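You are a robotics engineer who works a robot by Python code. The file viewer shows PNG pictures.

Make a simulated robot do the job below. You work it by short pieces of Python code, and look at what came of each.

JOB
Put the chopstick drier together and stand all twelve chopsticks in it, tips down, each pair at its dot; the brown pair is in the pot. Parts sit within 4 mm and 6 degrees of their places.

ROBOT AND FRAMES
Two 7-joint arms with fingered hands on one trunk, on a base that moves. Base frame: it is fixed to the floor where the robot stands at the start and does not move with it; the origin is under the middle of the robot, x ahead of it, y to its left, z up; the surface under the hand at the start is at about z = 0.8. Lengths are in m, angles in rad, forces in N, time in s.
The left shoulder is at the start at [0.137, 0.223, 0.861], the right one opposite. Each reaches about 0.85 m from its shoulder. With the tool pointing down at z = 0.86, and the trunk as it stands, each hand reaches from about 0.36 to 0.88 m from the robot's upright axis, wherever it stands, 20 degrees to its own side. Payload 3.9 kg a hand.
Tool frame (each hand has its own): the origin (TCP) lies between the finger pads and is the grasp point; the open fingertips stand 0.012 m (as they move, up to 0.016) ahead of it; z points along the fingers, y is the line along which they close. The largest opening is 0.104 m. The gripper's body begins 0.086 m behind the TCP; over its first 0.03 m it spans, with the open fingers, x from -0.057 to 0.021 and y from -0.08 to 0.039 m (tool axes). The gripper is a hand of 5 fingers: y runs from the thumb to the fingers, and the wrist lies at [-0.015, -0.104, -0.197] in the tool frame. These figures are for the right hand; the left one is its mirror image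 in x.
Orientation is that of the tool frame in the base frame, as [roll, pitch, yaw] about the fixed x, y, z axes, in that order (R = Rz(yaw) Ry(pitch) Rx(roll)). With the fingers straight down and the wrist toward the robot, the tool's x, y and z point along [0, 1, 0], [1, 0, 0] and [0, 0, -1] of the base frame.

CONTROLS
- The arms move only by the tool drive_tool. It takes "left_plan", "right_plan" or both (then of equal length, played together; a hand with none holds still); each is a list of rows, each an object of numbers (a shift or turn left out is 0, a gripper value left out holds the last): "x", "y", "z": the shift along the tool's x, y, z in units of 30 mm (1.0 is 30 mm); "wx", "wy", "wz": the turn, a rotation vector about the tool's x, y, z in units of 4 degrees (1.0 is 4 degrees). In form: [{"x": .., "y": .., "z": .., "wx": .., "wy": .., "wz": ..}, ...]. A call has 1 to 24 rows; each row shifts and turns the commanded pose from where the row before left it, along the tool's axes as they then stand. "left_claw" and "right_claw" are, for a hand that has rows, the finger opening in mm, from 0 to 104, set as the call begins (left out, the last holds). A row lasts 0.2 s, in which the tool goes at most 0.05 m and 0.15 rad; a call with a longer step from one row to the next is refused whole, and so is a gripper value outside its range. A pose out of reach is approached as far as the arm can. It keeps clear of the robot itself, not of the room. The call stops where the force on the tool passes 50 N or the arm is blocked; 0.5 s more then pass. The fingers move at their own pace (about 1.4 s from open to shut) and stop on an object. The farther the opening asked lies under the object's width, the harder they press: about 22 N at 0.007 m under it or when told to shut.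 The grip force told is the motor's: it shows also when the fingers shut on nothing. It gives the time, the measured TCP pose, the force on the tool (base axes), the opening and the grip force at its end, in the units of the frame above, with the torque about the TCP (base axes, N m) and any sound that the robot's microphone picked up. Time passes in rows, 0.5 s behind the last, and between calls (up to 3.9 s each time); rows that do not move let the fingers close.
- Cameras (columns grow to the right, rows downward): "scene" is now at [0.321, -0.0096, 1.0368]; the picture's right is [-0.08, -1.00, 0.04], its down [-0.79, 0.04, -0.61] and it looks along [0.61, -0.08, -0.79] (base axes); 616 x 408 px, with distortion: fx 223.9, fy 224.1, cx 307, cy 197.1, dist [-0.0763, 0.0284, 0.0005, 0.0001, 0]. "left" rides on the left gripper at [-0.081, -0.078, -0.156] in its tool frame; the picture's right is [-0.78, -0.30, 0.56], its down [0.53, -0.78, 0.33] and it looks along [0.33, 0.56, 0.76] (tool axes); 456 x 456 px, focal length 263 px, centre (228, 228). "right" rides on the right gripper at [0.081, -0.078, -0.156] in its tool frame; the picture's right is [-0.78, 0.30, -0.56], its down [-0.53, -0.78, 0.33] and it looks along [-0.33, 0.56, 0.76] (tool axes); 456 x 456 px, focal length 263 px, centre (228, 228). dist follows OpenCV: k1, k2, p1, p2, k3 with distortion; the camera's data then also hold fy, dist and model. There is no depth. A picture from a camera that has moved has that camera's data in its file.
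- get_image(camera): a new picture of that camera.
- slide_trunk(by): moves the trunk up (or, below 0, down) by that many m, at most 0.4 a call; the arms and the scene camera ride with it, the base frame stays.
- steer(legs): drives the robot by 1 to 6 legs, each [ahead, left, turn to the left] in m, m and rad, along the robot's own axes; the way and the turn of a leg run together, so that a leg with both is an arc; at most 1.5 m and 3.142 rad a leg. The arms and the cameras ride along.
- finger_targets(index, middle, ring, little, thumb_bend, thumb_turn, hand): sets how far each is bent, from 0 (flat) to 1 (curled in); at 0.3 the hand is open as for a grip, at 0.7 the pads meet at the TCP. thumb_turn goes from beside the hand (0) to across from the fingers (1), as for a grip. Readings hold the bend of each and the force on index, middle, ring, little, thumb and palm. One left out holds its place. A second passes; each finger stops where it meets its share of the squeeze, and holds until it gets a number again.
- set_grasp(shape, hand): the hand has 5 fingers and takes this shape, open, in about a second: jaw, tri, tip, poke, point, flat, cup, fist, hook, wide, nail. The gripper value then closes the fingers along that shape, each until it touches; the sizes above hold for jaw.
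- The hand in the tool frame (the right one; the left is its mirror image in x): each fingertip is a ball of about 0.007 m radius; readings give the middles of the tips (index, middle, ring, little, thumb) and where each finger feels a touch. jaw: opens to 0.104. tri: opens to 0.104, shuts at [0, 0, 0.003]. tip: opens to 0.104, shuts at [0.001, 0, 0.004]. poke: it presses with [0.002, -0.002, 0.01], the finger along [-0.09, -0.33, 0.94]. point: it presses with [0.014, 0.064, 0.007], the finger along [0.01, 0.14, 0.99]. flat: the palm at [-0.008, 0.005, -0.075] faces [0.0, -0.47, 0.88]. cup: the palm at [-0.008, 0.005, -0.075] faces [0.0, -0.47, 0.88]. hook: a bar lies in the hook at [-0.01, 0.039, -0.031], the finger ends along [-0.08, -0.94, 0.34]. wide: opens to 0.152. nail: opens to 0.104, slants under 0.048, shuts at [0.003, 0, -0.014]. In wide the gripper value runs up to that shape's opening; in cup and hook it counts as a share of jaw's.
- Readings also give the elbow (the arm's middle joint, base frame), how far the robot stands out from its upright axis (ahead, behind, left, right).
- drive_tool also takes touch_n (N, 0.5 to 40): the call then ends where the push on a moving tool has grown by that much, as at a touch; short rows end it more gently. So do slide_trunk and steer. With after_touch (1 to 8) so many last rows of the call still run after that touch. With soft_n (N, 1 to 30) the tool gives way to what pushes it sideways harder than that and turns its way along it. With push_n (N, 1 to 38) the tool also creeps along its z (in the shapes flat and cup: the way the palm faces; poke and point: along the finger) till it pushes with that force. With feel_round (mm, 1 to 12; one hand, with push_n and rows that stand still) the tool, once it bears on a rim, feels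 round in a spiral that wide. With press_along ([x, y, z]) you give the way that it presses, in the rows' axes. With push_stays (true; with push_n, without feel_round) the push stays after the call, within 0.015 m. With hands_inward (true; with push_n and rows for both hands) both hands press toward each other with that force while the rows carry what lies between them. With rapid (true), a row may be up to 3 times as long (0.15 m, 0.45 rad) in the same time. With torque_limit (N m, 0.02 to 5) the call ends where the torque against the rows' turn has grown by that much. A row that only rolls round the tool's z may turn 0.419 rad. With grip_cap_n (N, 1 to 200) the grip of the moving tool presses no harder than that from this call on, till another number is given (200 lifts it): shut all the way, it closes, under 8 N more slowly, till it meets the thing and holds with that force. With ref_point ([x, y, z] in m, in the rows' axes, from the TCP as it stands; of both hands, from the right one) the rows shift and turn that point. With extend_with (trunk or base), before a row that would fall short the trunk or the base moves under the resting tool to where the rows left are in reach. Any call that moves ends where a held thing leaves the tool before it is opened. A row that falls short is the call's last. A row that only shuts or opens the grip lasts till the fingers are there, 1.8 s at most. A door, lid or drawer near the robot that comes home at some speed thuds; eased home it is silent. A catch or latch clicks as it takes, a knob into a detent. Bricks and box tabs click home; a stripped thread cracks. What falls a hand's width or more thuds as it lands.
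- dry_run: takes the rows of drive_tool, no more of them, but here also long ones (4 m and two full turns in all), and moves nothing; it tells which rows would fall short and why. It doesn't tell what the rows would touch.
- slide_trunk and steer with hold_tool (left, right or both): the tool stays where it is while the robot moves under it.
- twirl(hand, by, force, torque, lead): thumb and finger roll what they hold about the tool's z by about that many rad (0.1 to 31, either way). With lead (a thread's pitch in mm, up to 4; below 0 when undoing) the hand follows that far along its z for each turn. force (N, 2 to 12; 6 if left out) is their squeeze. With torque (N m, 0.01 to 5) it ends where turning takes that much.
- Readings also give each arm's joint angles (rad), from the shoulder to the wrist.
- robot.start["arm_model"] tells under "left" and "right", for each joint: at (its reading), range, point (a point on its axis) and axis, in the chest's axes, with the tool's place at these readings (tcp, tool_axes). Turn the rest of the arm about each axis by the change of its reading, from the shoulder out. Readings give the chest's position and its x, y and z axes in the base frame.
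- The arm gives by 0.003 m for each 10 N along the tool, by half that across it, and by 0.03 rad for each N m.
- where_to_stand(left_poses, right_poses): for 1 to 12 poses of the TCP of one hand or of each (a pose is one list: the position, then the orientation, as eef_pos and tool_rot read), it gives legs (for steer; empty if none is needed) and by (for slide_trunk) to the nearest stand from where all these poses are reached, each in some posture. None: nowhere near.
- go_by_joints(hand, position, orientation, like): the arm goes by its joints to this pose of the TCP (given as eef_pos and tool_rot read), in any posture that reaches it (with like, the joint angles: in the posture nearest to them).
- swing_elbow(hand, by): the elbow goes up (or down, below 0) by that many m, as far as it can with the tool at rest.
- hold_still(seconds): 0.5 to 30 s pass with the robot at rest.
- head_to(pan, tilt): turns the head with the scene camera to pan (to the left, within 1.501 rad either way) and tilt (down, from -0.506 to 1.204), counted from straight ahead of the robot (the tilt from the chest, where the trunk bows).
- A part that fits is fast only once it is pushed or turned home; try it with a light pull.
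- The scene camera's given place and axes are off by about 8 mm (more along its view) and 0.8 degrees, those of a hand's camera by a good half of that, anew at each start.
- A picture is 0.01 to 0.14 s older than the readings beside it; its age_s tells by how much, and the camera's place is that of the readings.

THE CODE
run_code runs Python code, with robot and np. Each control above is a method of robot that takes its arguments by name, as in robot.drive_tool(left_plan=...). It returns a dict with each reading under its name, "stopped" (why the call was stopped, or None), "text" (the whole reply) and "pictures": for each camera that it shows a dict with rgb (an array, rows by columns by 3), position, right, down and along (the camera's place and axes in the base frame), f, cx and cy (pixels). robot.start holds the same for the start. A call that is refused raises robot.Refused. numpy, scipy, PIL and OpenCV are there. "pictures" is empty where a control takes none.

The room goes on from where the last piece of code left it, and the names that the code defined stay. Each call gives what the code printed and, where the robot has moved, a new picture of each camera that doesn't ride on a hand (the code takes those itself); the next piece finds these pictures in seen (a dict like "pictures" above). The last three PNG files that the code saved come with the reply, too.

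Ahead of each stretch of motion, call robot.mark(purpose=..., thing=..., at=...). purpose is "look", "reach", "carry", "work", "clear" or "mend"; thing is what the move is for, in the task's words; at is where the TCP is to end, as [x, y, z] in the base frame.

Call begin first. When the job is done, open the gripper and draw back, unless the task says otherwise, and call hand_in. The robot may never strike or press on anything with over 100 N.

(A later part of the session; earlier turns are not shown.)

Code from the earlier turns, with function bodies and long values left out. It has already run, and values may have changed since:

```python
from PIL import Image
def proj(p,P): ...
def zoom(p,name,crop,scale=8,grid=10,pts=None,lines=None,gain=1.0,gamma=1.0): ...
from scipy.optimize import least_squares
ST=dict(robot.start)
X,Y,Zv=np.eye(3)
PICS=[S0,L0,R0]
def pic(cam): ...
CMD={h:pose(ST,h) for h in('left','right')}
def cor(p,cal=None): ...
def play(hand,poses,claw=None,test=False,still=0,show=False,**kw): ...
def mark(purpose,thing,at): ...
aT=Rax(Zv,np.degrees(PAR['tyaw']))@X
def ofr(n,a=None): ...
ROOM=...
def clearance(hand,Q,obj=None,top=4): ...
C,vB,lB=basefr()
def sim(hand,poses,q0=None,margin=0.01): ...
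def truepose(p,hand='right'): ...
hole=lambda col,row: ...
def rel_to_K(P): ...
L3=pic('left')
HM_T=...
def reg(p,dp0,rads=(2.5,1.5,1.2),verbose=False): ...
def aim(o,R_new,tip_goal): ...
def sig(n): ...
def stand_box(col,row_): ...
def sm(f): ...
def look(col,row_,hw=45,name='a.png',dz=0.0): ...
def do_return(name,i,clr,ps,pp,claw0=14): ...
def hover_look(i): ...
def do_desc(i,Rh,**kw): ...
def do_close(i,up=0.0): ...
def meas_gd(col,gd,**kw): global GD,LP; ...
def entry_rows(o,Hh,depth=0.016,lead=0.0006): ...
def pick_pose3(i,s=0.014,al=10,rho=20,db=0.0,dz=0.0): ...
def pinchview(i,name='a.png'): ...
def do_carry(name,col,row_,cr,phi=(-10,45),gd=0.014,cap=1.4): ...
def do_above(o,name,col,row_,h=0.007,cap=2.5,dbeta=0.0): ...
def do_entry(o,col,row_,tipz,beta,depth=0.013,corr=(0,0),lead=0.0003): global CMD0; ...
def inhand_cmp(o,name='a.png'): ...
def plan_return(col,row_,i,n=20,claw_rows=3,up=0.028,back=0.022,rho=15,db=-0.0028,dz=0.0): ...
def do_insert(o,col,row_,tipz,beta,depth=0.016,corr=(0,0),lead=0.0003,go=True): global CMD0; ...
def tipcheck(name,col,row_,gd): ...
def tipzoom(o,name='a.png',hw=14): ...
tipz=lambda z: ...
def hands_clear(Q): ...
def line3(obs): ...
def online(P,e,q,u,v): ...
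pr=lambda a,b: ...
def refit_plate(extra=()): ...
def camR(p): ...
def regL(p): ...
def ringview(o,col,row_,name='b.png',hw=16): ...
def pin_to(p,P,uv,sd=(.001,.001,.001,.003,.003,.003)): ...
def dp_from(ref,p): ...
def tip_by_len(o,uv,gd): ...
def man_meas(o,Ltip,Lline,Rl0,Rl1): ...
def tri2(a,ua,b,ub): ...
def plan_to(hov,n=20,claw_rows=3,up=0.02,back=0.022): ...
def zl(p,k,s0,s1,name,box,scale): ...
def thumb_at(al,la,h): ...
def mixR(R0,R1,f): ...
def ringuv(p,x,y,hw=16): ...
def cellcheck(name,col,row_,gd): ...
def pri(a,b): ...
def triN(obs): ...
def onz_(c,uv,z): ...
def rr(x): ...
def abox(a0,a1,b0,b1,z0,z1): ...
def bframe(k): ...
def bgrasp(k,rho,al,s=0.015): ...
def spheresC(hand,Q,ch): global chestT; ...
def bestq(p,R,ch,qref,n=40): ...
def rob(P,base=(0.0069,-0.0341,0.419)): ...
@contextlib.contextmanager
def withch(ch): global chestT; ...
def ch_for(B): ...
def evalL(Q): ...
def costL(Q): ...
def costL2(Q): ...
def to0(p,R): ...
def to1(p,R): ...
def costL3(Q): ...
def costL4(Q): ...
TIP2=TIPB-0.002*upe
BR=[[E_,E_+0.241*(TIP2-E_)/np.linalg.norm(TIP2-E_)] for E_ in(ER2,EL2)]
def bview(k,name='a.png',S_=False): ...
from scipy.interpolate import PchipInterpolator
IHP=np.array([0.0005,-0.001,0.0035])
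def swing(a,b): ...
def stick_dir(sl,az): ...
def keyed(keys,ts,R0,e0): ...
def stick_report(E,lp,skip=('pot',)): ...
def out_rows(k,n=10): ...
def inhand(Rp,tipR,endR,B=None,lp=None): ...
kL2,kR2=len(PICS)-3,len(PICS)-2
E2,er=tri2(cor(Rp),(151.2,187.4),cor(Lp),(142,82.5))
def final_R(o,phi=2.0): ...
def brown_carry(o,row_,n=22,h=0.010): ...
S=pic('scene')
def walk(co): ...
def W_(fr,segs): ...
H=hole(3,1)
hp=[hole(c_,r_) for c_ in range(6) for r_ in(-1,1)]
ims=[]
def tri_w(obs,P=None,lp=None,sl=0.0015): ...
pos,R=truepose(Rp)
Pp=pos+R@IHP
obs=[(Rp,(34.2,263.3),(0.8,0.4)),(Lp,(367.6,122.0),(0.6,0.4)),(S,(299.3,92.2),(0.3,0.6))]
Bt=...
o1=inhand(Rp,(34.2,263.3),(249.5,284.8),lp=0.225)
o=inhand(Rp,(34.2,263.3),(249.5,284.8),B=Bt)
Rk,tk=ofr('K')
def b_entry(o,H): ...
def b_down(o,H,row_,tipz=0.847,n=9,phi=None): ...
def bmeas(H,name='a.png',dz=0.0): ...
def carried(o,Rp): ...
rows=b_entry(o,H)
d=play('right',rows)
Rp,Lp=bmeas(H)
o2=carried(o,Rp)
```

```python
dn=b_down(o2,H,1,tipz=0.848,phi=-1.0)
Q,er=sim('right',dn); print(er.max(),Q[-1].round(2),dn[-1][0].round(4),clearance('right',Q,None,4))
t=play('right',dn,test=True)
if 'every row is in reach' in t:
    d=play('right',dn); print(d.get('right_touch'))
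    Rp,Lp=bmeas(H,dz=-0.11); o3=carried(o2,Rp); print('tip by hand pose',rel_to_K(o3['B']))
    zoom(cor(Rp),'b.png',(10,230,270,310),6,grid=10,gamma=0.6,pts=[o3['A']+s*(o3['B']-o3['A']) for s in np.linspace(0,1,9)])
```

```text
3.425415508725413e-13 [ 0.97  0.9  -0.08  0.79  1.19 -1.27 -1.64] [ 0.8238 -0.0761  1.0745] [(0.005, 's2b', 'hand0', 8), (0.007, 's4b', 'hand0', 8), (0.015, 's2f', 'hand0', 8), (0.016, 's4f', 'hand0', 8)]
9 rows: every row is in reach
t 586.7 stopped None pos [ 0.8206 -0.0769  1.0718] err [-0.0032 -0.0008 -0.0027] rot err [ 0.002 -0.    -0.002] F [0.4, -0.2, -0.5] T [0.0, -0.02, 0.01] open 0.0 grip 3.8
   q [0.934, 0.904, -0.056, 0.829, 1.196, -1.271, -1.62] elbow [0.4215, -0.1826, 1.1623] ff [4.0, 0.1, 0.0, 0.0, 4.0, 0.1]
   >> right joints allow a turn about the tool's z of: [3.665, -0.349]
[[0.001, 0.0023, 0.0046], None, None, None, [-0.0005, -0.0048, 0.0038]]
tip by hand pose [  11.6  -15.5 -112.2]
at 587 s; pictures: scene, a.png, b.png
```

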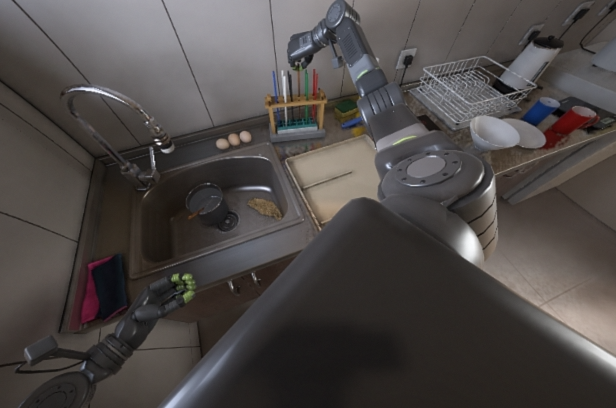

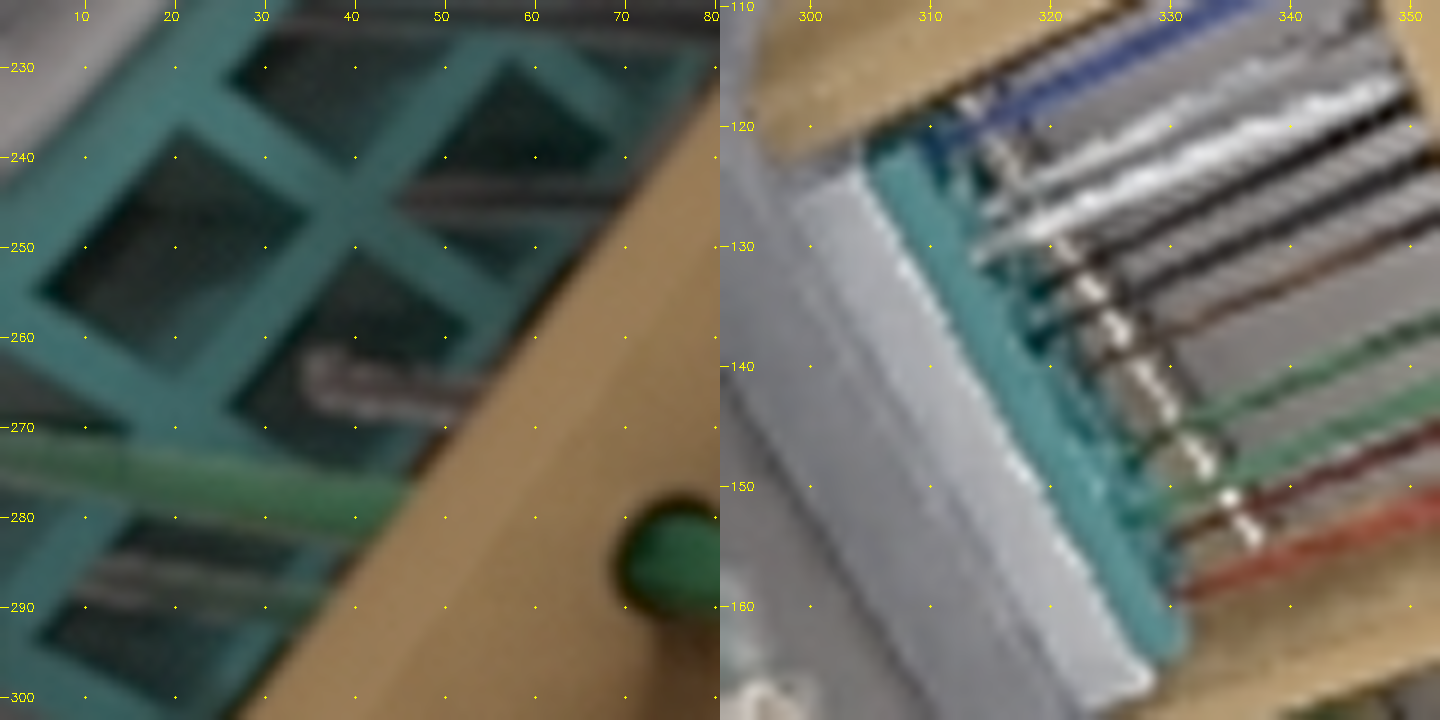

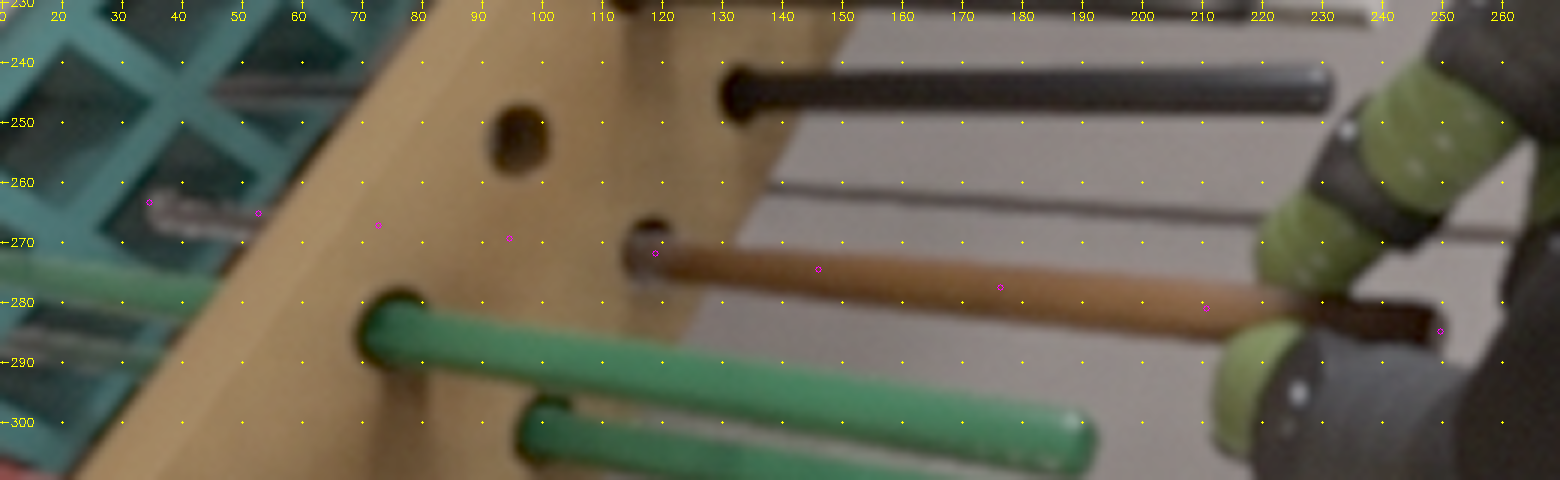

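```python
ROOM['s3b']=stand_box(3,1)
Lq=dict(Lp); Lq.pop('dp',None)
zoom(cor(Lq),'a.png',(125,65,165,105),16,grid=5,gamma=0.6,pts=[BR[1][0],BR[1][0]+0.06*bframe(1)[1]])
Ew,er=tri2(cor(PICS[kR2]),(73,211.5),cor(PICS[kL2]),(143.5,91.5)); print('water entry',Ew.round(4),er)
E2m=(BR[1][0]+E2)/2; BR[1]=[E2m,E2m+0.241*(TIP2-E2m)/np.linalg.norm(TIP2-E2m)]
Ae,ee,lfe,upe=bframe(1); print(Ae.round(4),ee.round(3),((Ew-Ae)/np.linalg.norm(Ew-Ae)).round(3))
pG,RG=bgrasp(1,-90,33,s=0.016)
pc,Rc=CMD['right']
clr=[(pc,Rc)]*3+[(pc+f*(0.02*Zv-0.02*vB),Rc) for f in(0.2,0.55,1.0)]
P0=pG-0.028*lfe; s0=clr[-1][0]
T_=np.array([0,1,3.5,8,12,16,19,21.5,23,24.]); K_=np.array([s0,s0-0.006*vB+0.002*Zv,s0-0.06*vB+0.008*Zv+0.005*lB,[0.61,0.03,1.06],[0.515,0.17,0.985],P0-0.04*lfe+0.095*Zv+0.012*aT,P0-0.016*lfe+0.022*Zv+0.004*aT,P0+0.004*lfe+0.001*Zv,pG-0.007*lfe,pG-0.002*lfe])
f=PchipInterpolator(T_,K_); ps=[(f(k),mixR(Rc,RG,sm(np.clip((k-1)/18,0,1)))) for k in range(1,25)]
Q,er=sim('right',clr+ps); print(er.max(),Q[-1].round(2),clearance('right',Q[6:],None,5),hands_clear(Q),np.linalg.norm(np.diff([p for p,R in ps],axis=0),axis=1).round(3))
print(play('right',clr[-3:]+ps[:21],test=True))
```

```text
water entry [0.5754 0.3697 0.697 ] 1.760068074683515
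[0.4937 0.3916 0.775 ] [ 0.718 -0.203 -0.666] [ 0.71  -0.191 -0.678]
3.8522809818532717e-13 [ 0.72  0.13 -0.96  0.99  0.53 -0.96 -1.93] [(0.019, 's3b', 'hand0', 0), (0.021, 's2f', 'hand0', 0), (0.022, 's4f', 'hand0', 0), (0.024, 's2b', 'hand0', 0), (0.025, 's4b', 'hand0', 0)] (0.132, 'fore1.00', 'hand1', 27) [0.016 0.025 0.027 0.034 0.04  0.043 0.041 0.044 0.048 0.049 0.046 0.051 0.057 0.053 0.038 0.03  0.027 0.019 0.014 0.011 0.01  0.011 0.005]
24 rows: every row is in reach
every row is in reach
at 587 s; pictures: scene, a.png
```

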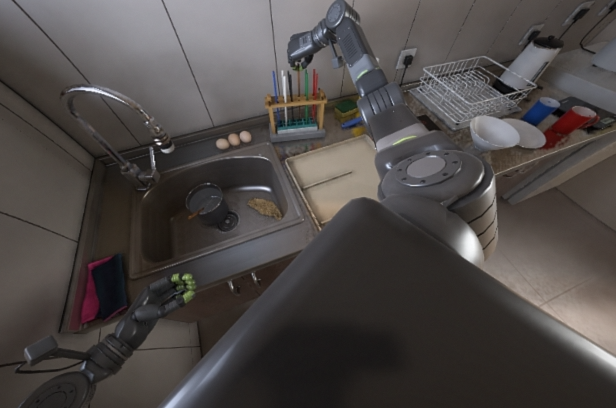

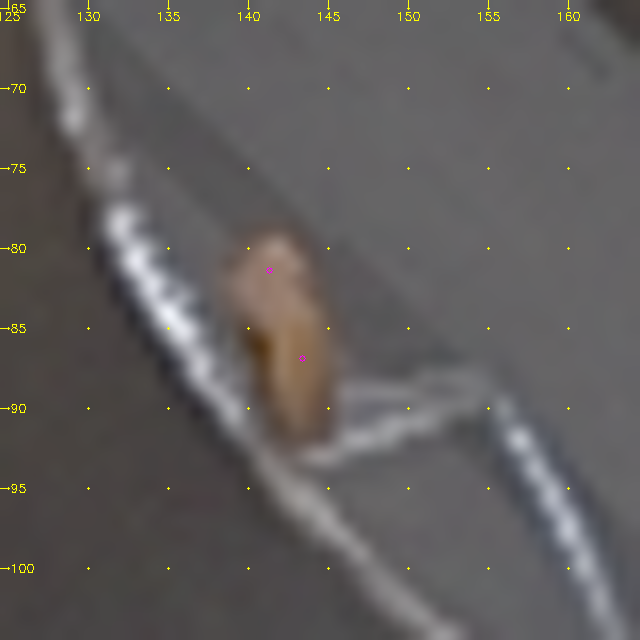

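```python
tt=np.linspace(0,24,2000); PP=f(tt); sl_=np.r_[0,np.cumsum(np.linalg.norm(np.diff(PP,axis=0),axis=1))]; print(sl_[-1])
tail=[0.04,0.032,0.025,0.018,0.013,0.010,0.008,0.006,0.003]; head=[0.014,0.028,0.04]; nm_=24-len(tail)-len(head); vm=(sl_[-1]-sum(tail)-sum(head))/nm_; print(vm)
sk=np.cumsum(head+[vm]*nm_+tail); tk_=np.interp(sk,sl_,tt)
ps=[(f(t),mixR(Rc,RG,sm(np.clip((k-0.5)/19,0,1)))) for k,t in enumerate(tk_)]
Q,er=sim('right',clr+ps); print(er.max(),clearance('right',Q[8:],None,6),hands_clear(Q))
if vm<0.0495:
    mark('clear','brown chopstick',clr[-1][0]); d=play('right',clr,claw=14)
    if not d['stopped']:
        mark('reach','brown chopstick',pG); d=play('right',ps); print(d.get('right_touch'))
        Lp,Rp=bview(1)
        zoom(cor(Lp),'b.png',(295,70,425,190),8,grid=0,gamma=0.7)
```

```text
0.7476267598738161
0.04255222998948468
3.8522809818532717e-13 [(0.034, 'pot', 'hand0', 21), (0.035, 'rail', 'hand4', 16), (0.056, 's2f', 'hand0', 0), (0.062, 's4f', 'hand0', 0), (0.064, 's1f', 'hand0', 0), (0.077, 's5f', 'hand0', 0)] (0.132, 'fore1.00', 'hand1', 26)
t 589.2 stopped None pos [ 0.8024 -0.0734  1.0951] err [-0.0015  0.0011  0.0006] rot err [ 0.001  0.    -0.005] F [0.3, -0.2, 0.6] T [-0.01, -0.04, -0.02] open 0.0157 grip 0.1
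   q [0.853, 0.944, -0.023, 0.997, 1.211, -1.311, -1.504] elbow [0.4157, -0.1993, 1.1514] ff [0.0, 0.1, 0.0, 0.1, 0.0, 0.0]
   >> right joints allow a turn about the tool's z of: [4.014, -0.698]
t 595.0 stopped None pos [0.5    0.3854 0.7648] err [-0.0017 -0.0004 -0.0019] rot err [ 0.002  0.001 -0.002] F [0.4, -0.5, -0.6] T [-0.01, 0.02, -0.02] open 0.0157 grip 0.1
   q [0.724, 0.141, -0.997, 0.998, 0.543, -0.948, -1.899] elbow [0.3298, 0.0296, 1.0284] ff [0.0, 0.0, 0.0, 0.1, 0.0, 0.1]
   >> right joints allow a turn about the tool's z of: [2.618, -1.222]
None
pic [[17.6, -2.1, -14.5], [17.2, -3.1, 13.5]]
read [[16.3, -2.1, -16.2], [16.0, -3.0, 11.8]]
cmd [[16.2, -1.3, -13.8], [15.8, -2.1, 14.2]]
at 595 s; pictures: scene, a.png, b.png
```

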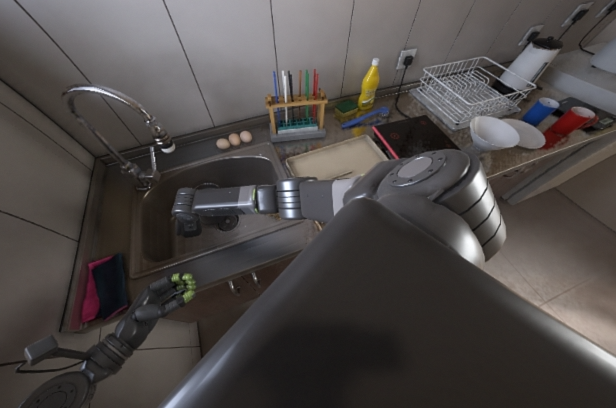

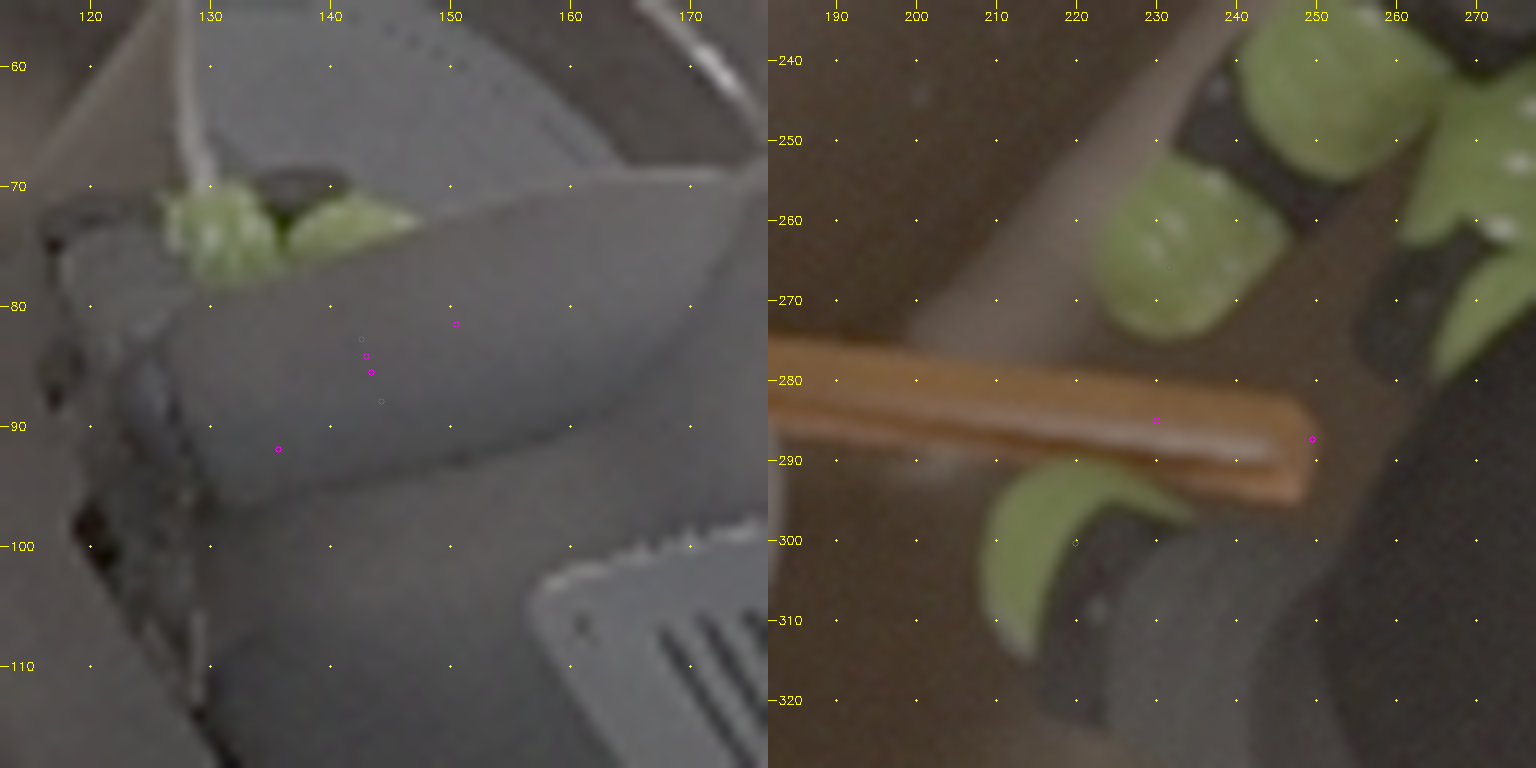

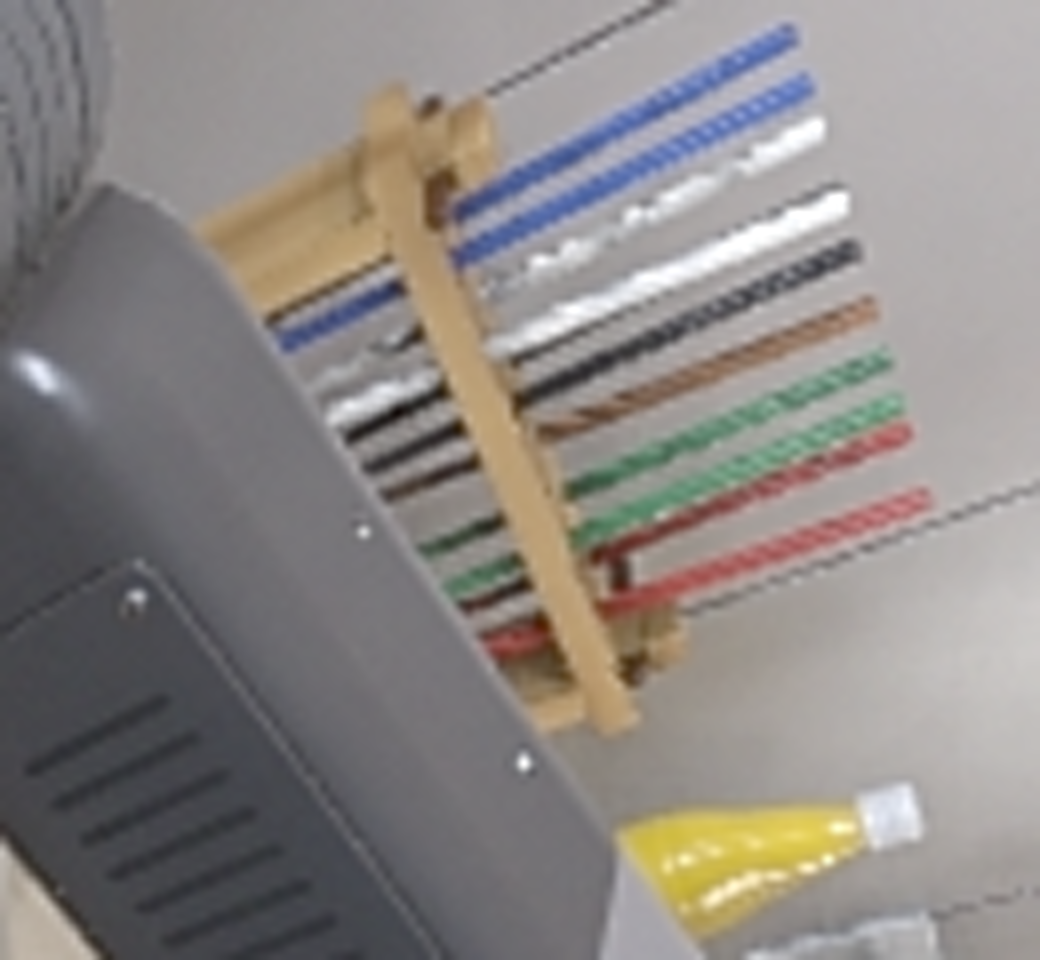

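```python
pc,Rc=CMD['right']; D=0.0026*lfe+0.0007*upe
d=play('right',[(pc+0.7*D,Rc),(pc+D,Rc)],claw=0,still=5,grip_cap_n=3.5); print(d.get('right_touch'),ST['right_bend'],ST['right_fingertips'][0],ST['right_fingertips'][4])
Lp,Rp=bview(1)
zoom(cor(Rp),'b.png',(90,230,290,330),6,grid=0,gamma=0.55);
```

```text
t 596.6 stopped None pos [0.5016 0.3893 0.7668] err [-0.0013  0.0011 -0.0004] rot err [ 0.002  0.001 -0.002] F [-1.4, 0.8, 0.6] T [0.0, 0.0, 0.0] open 0.0001 grip 3.7
   q [0.731, 0.134, -0.997, 0.986, 0.546, -0.946, -1.904] elbow [0.3308, 0.0328, 1.0302] ff [6.0, 0.0, 0.0, 0.1, 5.8, 0.0]
   >> right joints allow a turn about the tool's z of: [2.618, -1.047]
[[0.0015, -0.0003, 0.0051], None, None, None, [0.001, -0.0071, 0.0024]] [0.67, 0.97, 0.99, 1.0, 0.69, 1.0] [0.0018, 0.0047, 0.0044] [0.0, -0.0123, 0.0043]
pic [[15.4, -0.6, -5.4], [14.4, 0.8, 11.7]]
read [[16.3, 0.8, -5.3], [15.2, 2.3, 11.7]]
cmd [[17.1, 0.1, -4.0], [16.1, 1.6, 13.0]]
at 597 s; pictures: scene, a.png, b.png
```

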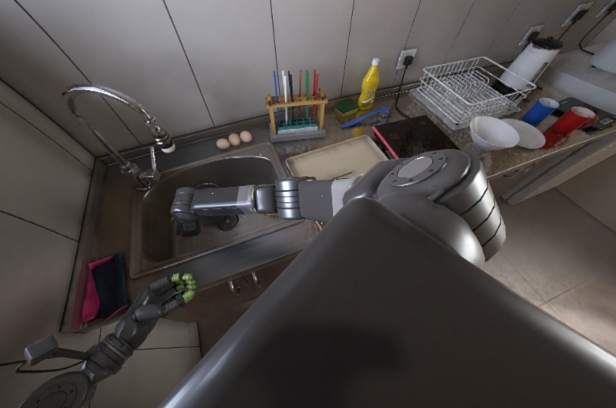

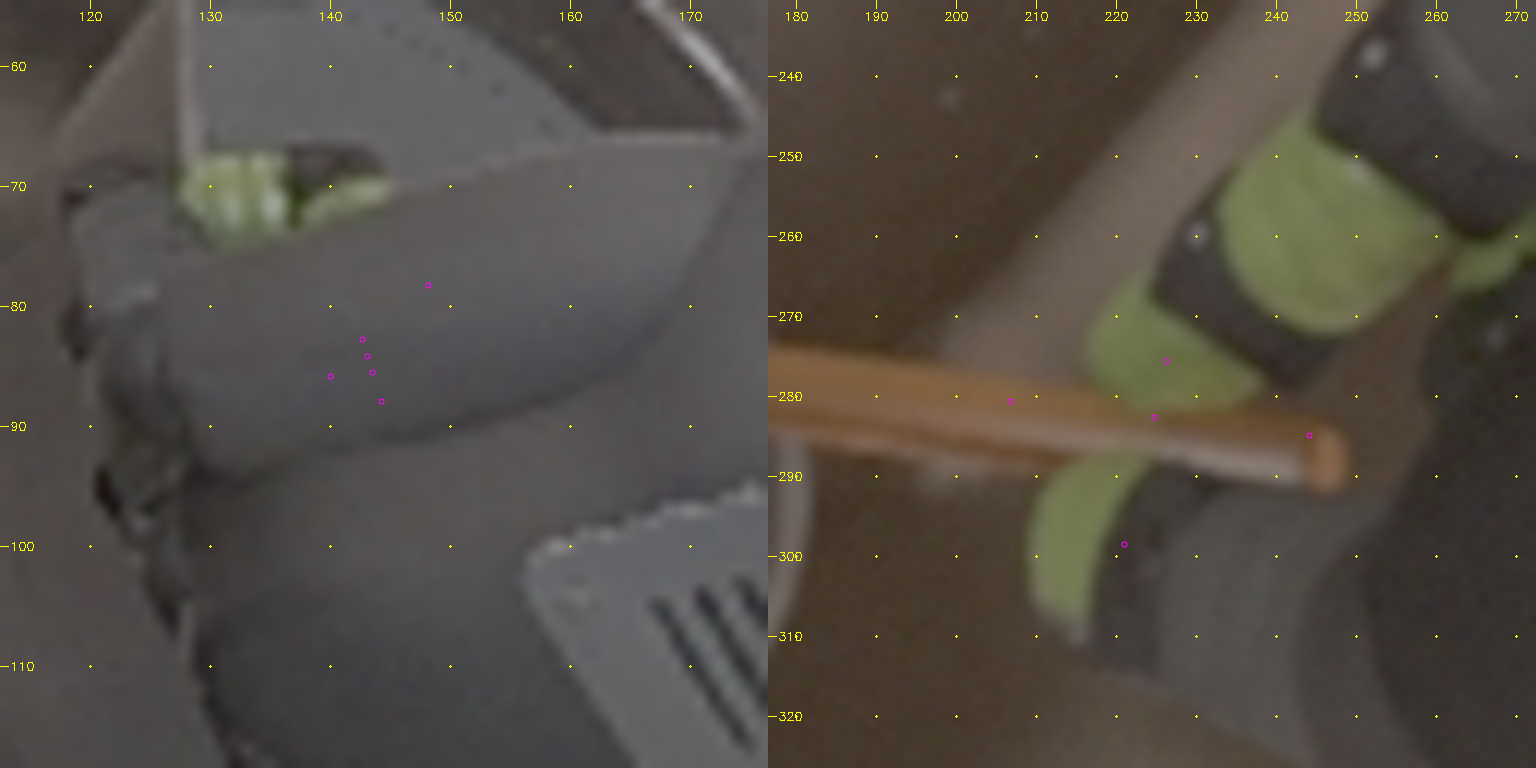

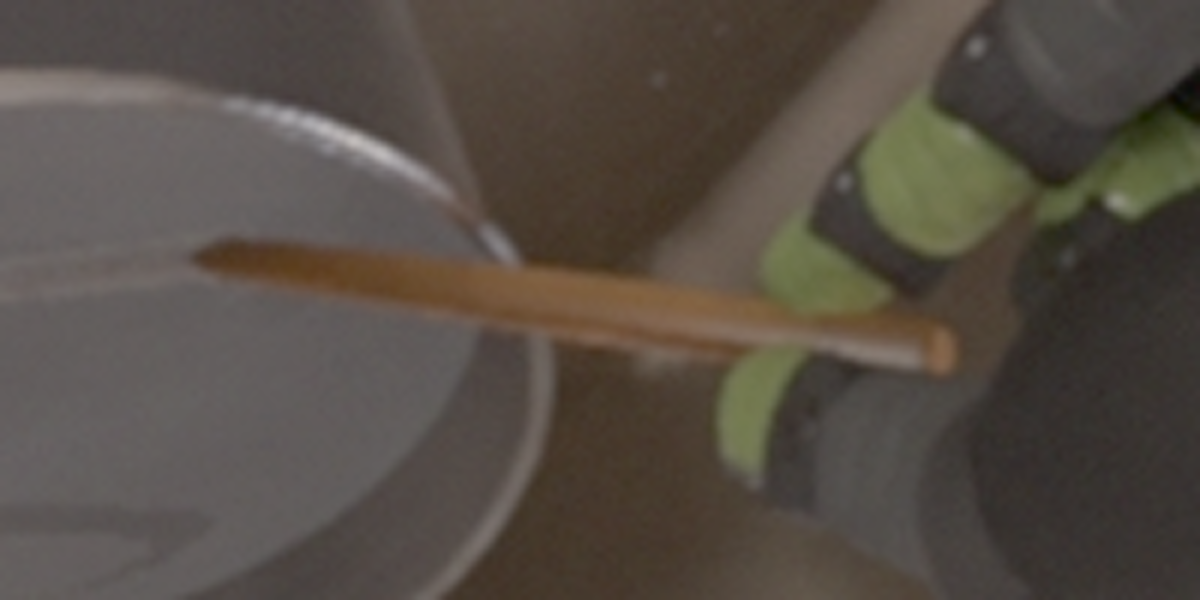

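```python
IHP=np.array([0.0010,-0.0035,0.0038])
rows,E=out_rows(1)
Q,er=sim('right',rows); print(er.max(),clearance('right',Q,None,3),min(r[1] for r in stick_report(E,0.224)[3:]))
mark('carry','brown chopstick',hole(3,-1)+[0,0,0.107])
d=play('right',rows); print(d.get('right_touch'),ST['right_fingertips'][0],ST['right_fingertips'][4])
Lp=pic('left'); Rp=pic('right'); P_,e_=E[-1]
pts=[P_+s*e_ for s in(-0.017,0.05,0.1,0.15,0.2,0.224)]
zoom(cor(Lp),'a.png',(120,30,300,130),7,grid=10,gamma=0.6,pts=pts); zoom(cor(Rp),'b.png',(0,220,280,320),6,grid=10,gamma=0.6,pts=pts);
```

```text
6.230892249662976e-16 [(0.037, 'pot', 'hand0', 0), (0.042, 'rail', 'hand4', 2), (0.07, 'spout', 'hand0', 9)] 0.013
t 599.6 stopped None pos [0.4976 0.3208 0.9472] err [-0.0006  0.0016 -0.0015] rot err [ 0.003  0.    -0.003] F [-0.4, 0.1, -0.3] T [0.02, 0.02, -0.02] open 0.0001 grip 3.5
   q [0.531, 0.515, -0.649, 1.801, 0.745, -1.03, -1.555] elbow [0.3492, -0.1041, 1.0223] ff [5.8, 0.0, 0.0, 0.1, 5.8, 0.0]
   >> right joints allow a turn about the tool's z of: [1.571, -3.491]
[[0.0008, 0.0016, 0.0057], None, None, None, [0.0005, -0.0062, 0.004]] [0.0012, 0.0061, 0.0037] [0.0, -0.0123, 0.0043]
at 600 s; pictures: scene, a.png, b.png
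```

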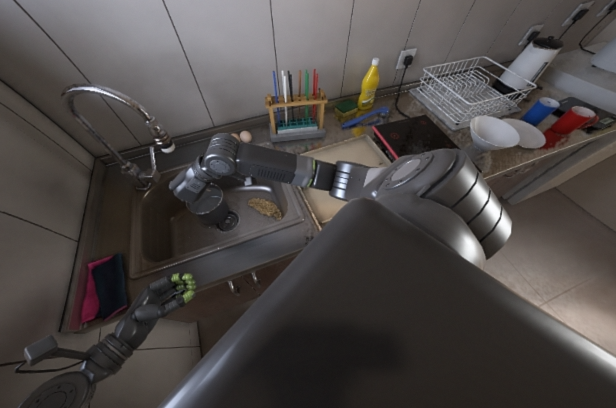

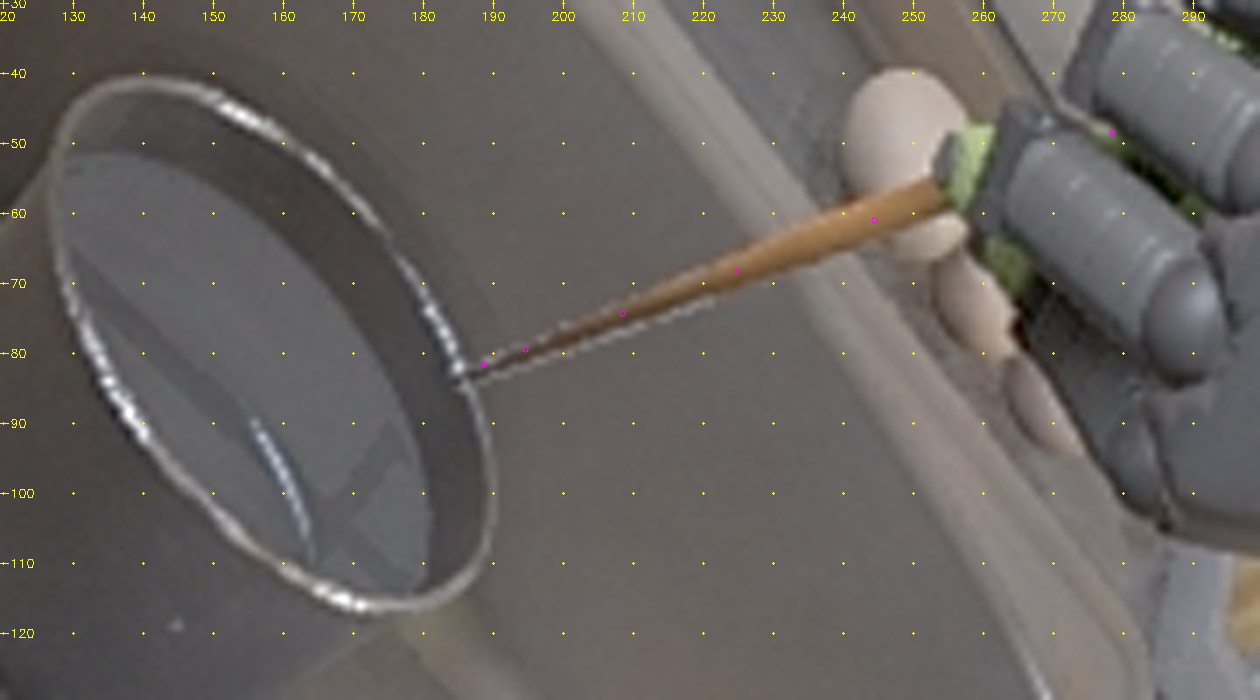

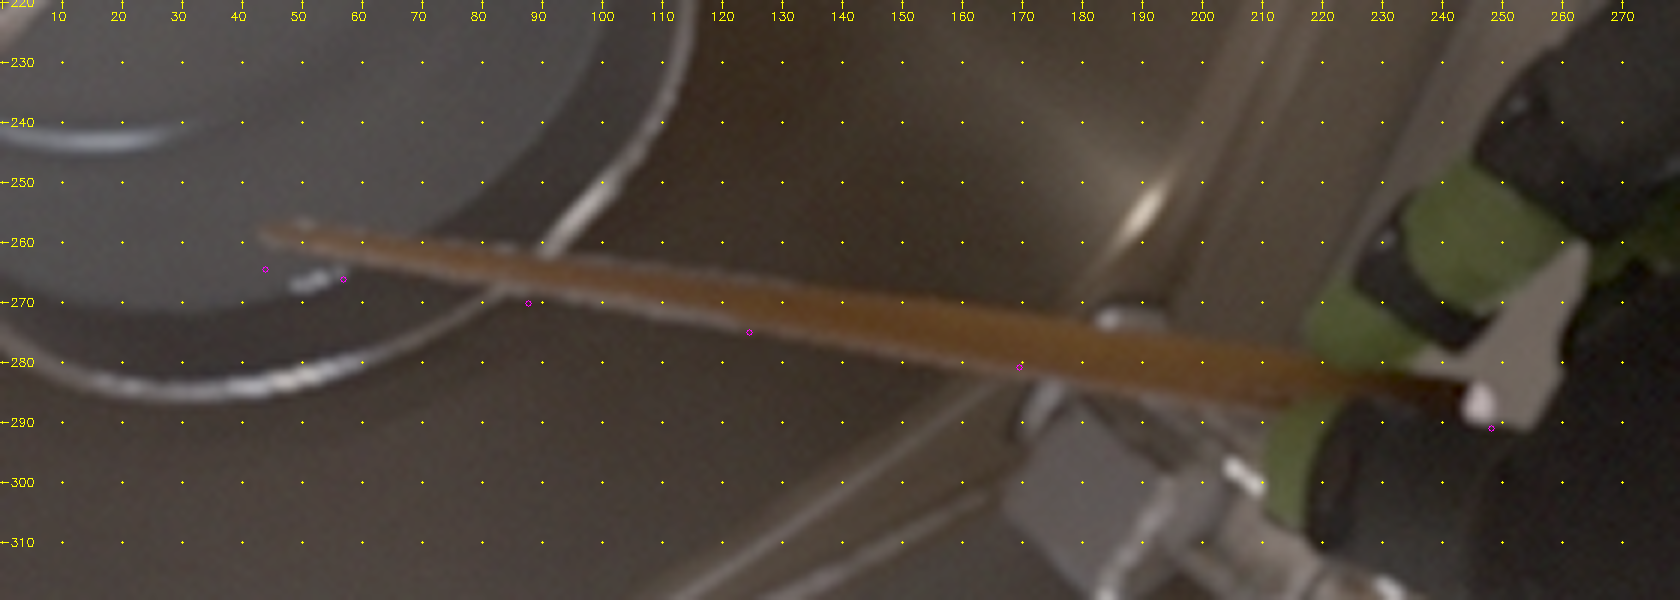

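```python
IHP=np.array([0.0007,-0.0026,0.0043])
Bt,er=tri2(cor(Rp),(43.2,258.2),cor(Lp),(185.2,83.3)); print(Bt.round(4),er)
ob=inhand(Rp,(43.2,258.2),(246,286.8),B=Bt)
ob=inhand(Rp,(43.2,258.2),(246,286.8),lp=0.2408-ob['gd'])
H=hole(3,-1)
def brown_carry2(o,n=21,h=0.010):
    Rc=CMD['right'][1]; R1=final_R(o,phi=1.0); B=o['B']; G=H+h*Zv+0.001*vB+0.001*lB
    T=np.array([0,1,4,9,14,17,19.5,21,22])*n/22
    K=np.array([B,B+[0,-0.004,0.007],[0.618,0.262,0.83],[0.638,0.115,0.925],G-0.12*vB+0.04*lB+0.006*Zv,G-0.06*vB+0.005*lB+0.013*Zv,G-0.02*vB+0.007*Zv,G-0.004*vB+0.002*Zv,G])
    f=PchipInterpolator(T,K); rows=[];E=[]
    for k in range(1,n+1):
        R=mixR(Rc,R1,sm(min(1,k/(n-2)))); rows.append(aim(o,R,f(k))); e=R@Rc.T@o['e']; E.append((f(k)-o['lp']*e,e))
    return rows,E
rows,E=brown_carry2(ob,n=22)
Q,er=sim('right',rows); rep=stick_report(E,ob['lp']); stp=np.linalg.norm(np.diff([p for p,R in rows],axis=0),axis=1)
print(er.max(),clearance('right',Q,None,3),hands_clear(Q),stp.max().round(3),[(r[2],r[3]) for r in rep])
t=play('right',rows,test=True)
if 'every row is in reach' in t and clearance('right',Q,None,1)[0][0]>0.045 and min(r[2] for r in rep)>0.008 and stp.max()<0.049:
    d=play('right',rows); print(d.get('right_touch'),ST['right_fingertips'][0],ST['right_fingertips'][4])
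    Rp,Lp=bmeas(H); S=pic('scene'); S['masks']=[[(345,0),(410,0),(500,200),(380,200)]]; reg(S,np.zeros(6),(2,1.5,1.2))
    zoom(cor(Rp),'a.png',(10,235,70,285),18,grid=5,gamma=0.7,pts=[H+0.0051*(np.cos(t)*vB+np.sin(t)*lB) for t in np.linspace(0,2*np.pi,13)])
    ims=[]
    for p in(Lp,S):
        uv=proj(cor(p),H)[0]; u0,v0=int(uv[0]-18),int(uv[1]-20); ims.append(zoom(cor(p),None,(u0,v0,u0+36,v0+36),20,grid=5,gamma=0.7,pts=hp))
    Image.fromarray(np.hstack(ims)).save('b.png')
    zoom(cor(Rp),'c.png',(200,260,270,310),12,grid=5,gamma=0.6)
```

```text
[0.6163 0.3267 0.7489] 0.43789477283795697
pinch off plane 1.1 mm, lp 226.9 gd 16.4 length 243.3 in hand e [0.553 0.012 0.833] alpha 33.6
pinch off plane 1.1 mm, lp 224.4 gd 16.4 length 240.8 in hand e [0.558 0.01  0.83 ] alpha 33.9
3.23672188737637e-14 [(0.059, 'spout', 'hand0', 1), (0.099, 'arc', 'hand3', 4), (0.113, 'wall', 'hand3', 21)] (0.165, 'hand4', 'hand1', 0) 0.038 [(0.081, 'spout'), (0.072, 'spout'), (0.068, 'spout'), (0.076, 'spout'), (0.093, 'sback'), (0.098, 'sback'), (0.107, 'sback'), (0.108, 'counter'), (0.107, 'counter'), (0.115, 'counter'), (0.129, 'counter'), (0.122, 'pegL'), (0.119, 'plate'), (0.107, 'plate'), (0.09, 'plate'), (0.07, 'plate'), (0.051, 'plate'), (0.036, 'plate'), (0.022, 'plate'), (0.016, 'plate'), (0.012, 'plate'), (0.01, 'plate')]
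22 rows: every row is in reach
t 605.1 stopped None pos [ 0.7877 -0.0741  1.2049] err [-0.0017 -0.0025 -0.001 ] rot err [ 0.004  0.001 -0.003] F [-0.5, -0.3, -0.3] T [0.02, -0.01, 0.01] open 0.0001 grip 4.0
   q [1.138, 0.997, -0.18, 1.04, 1.166, -1.491, -1.377] elbow [0.4295, -0.1991, 1.2106] ff [5.5, 0.0, 0.0, 0.0, 5.5, 0.1]
   >> right joints allow a turn about the tool's z of: [4.014, -0.698]
[[0.0009, 0.0016, 0.0051], None, None, None, [0.0001, -0.0049, 0.0048]] [0.0009, 0.0062, 0.0053] [0.0006, -0.0108, 0.004]
at 605 s; pictures: scene, a.png, b.png, c.png
```

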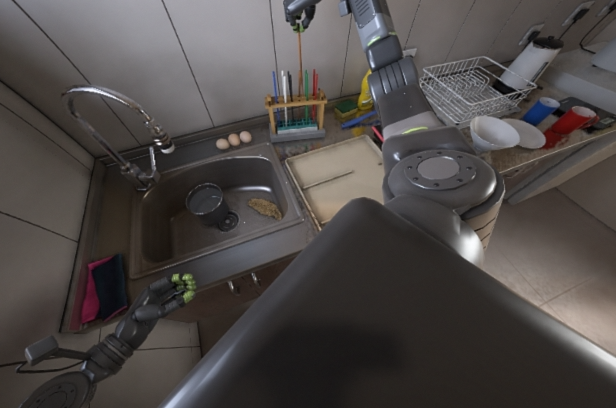

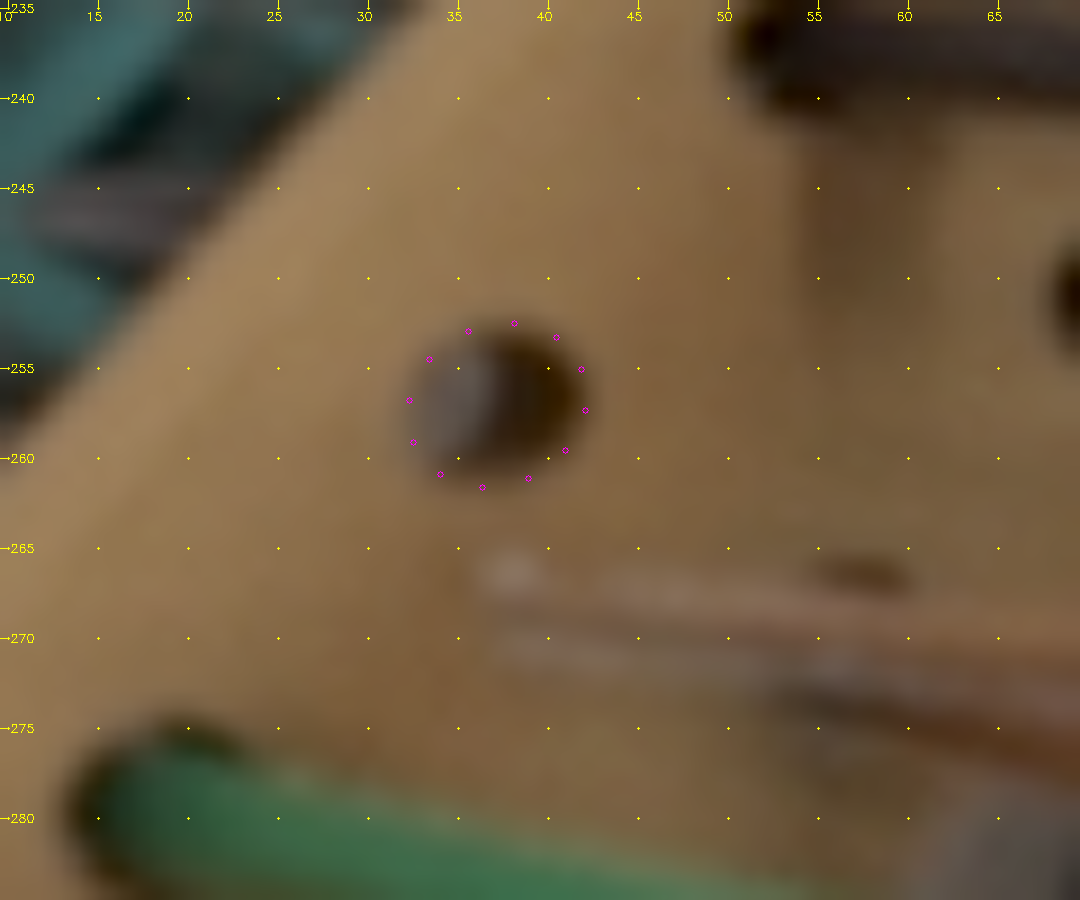

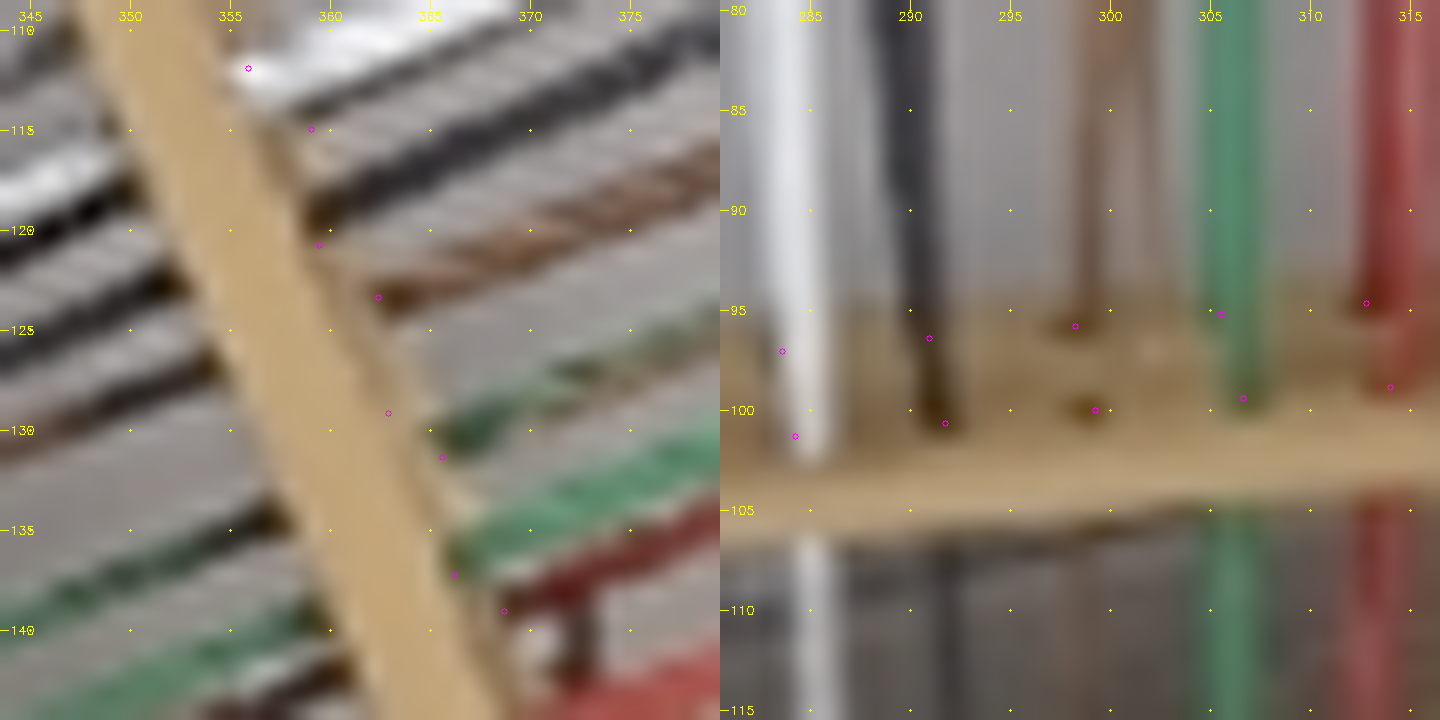

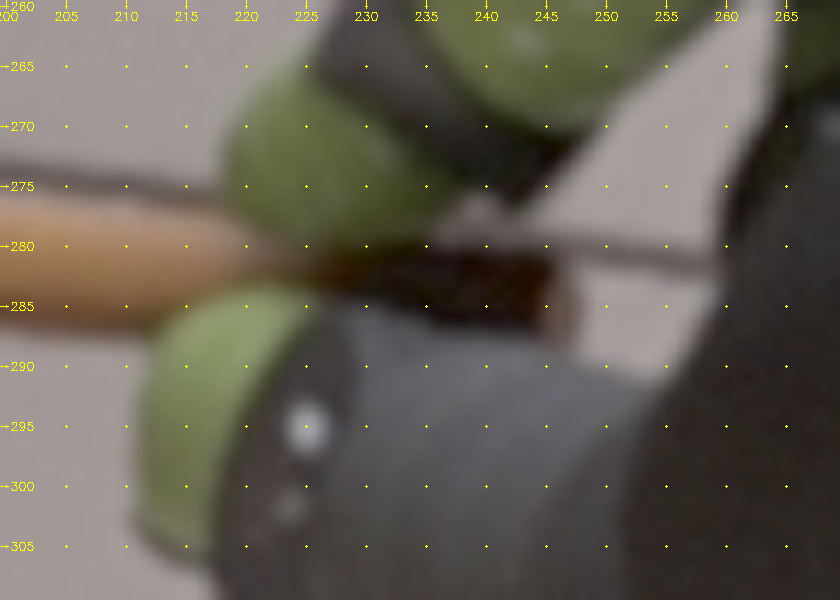

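```python
IHP=np.array([0.0006,-0.0017,0.0046]); pos,R=truepose(Rp); Pp=pos+R@IHP
obs=[(Rp,(37.4,268.4),(0.9,0.4)),(Lp,(372.5,129.3),(4.0,0.8)),(S,(302.6,96.9),(0.3,0.8))]
for kw in({},dict(P=Pp,lp=0.2245)):
    Bt,r,sd=tri_w(obs,**kw); print(rel_to_K(Bt)-rel_to_K(H),r,sd,np.linalg.norm(Bt-Pp).round(4),proj(cor(Lp),Bt).round(1))
o1=inhand(Rp,(37.4,268.4),(246,285.3),lp=0.2245); print(rel_to_K(o1['B'])-rel_to_K(H))
o=inhand(Rp,(37.4,268.4),(246,285.3),B=Bt); print('phi',np.degrees(np.arctan2(o['e']@vB,-o['e'][2])).round(1),'lat',np.degrees(np.arcsin(o['e']@lB)).round(1))
pts=[o['B']-s*o['e'] for s in(0,0.02,0.05,0.08,0.11,0.14)]
zoom(cor(Lp),'a.png',(355,100,435,145),16,grid=5,gamma=0.7,pts=pts); zoom(cor(Rp),'b.png',(10,240,270,310),6,grid=10,gamma=0.7,pts=pts);
```

```text
[  1.2 -12.3  14. ] [ 0.1  0.  -0.6  1.2 -0.5 -0.8] [1.8 0.6 3.2] 0.2232 [[370.  130.3]]
[  1.7 -12.2  13. ] [ 0.   0.1 -0.7  1.2 -0.7 -0.6 -0.2] [1.  0.5 1.4] 0.2243 [[369.6 130.3]]
pinch off plane 0.6 mm, lp 224.5 gd 16.1 length 240.6 in hand e [ 0.551 -0.044  0.833] alpha 33.5
[  1.7 -12.1  12.8]
pinch off plane 0.6 mm, lp 224.3 gd 16.1 length 240.4 in hand e [ 0.552 -0.044  0.833] alpha 33.5
phi 1.6 lat -2.9
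at 605 s; pictures: a.png, b.png
```

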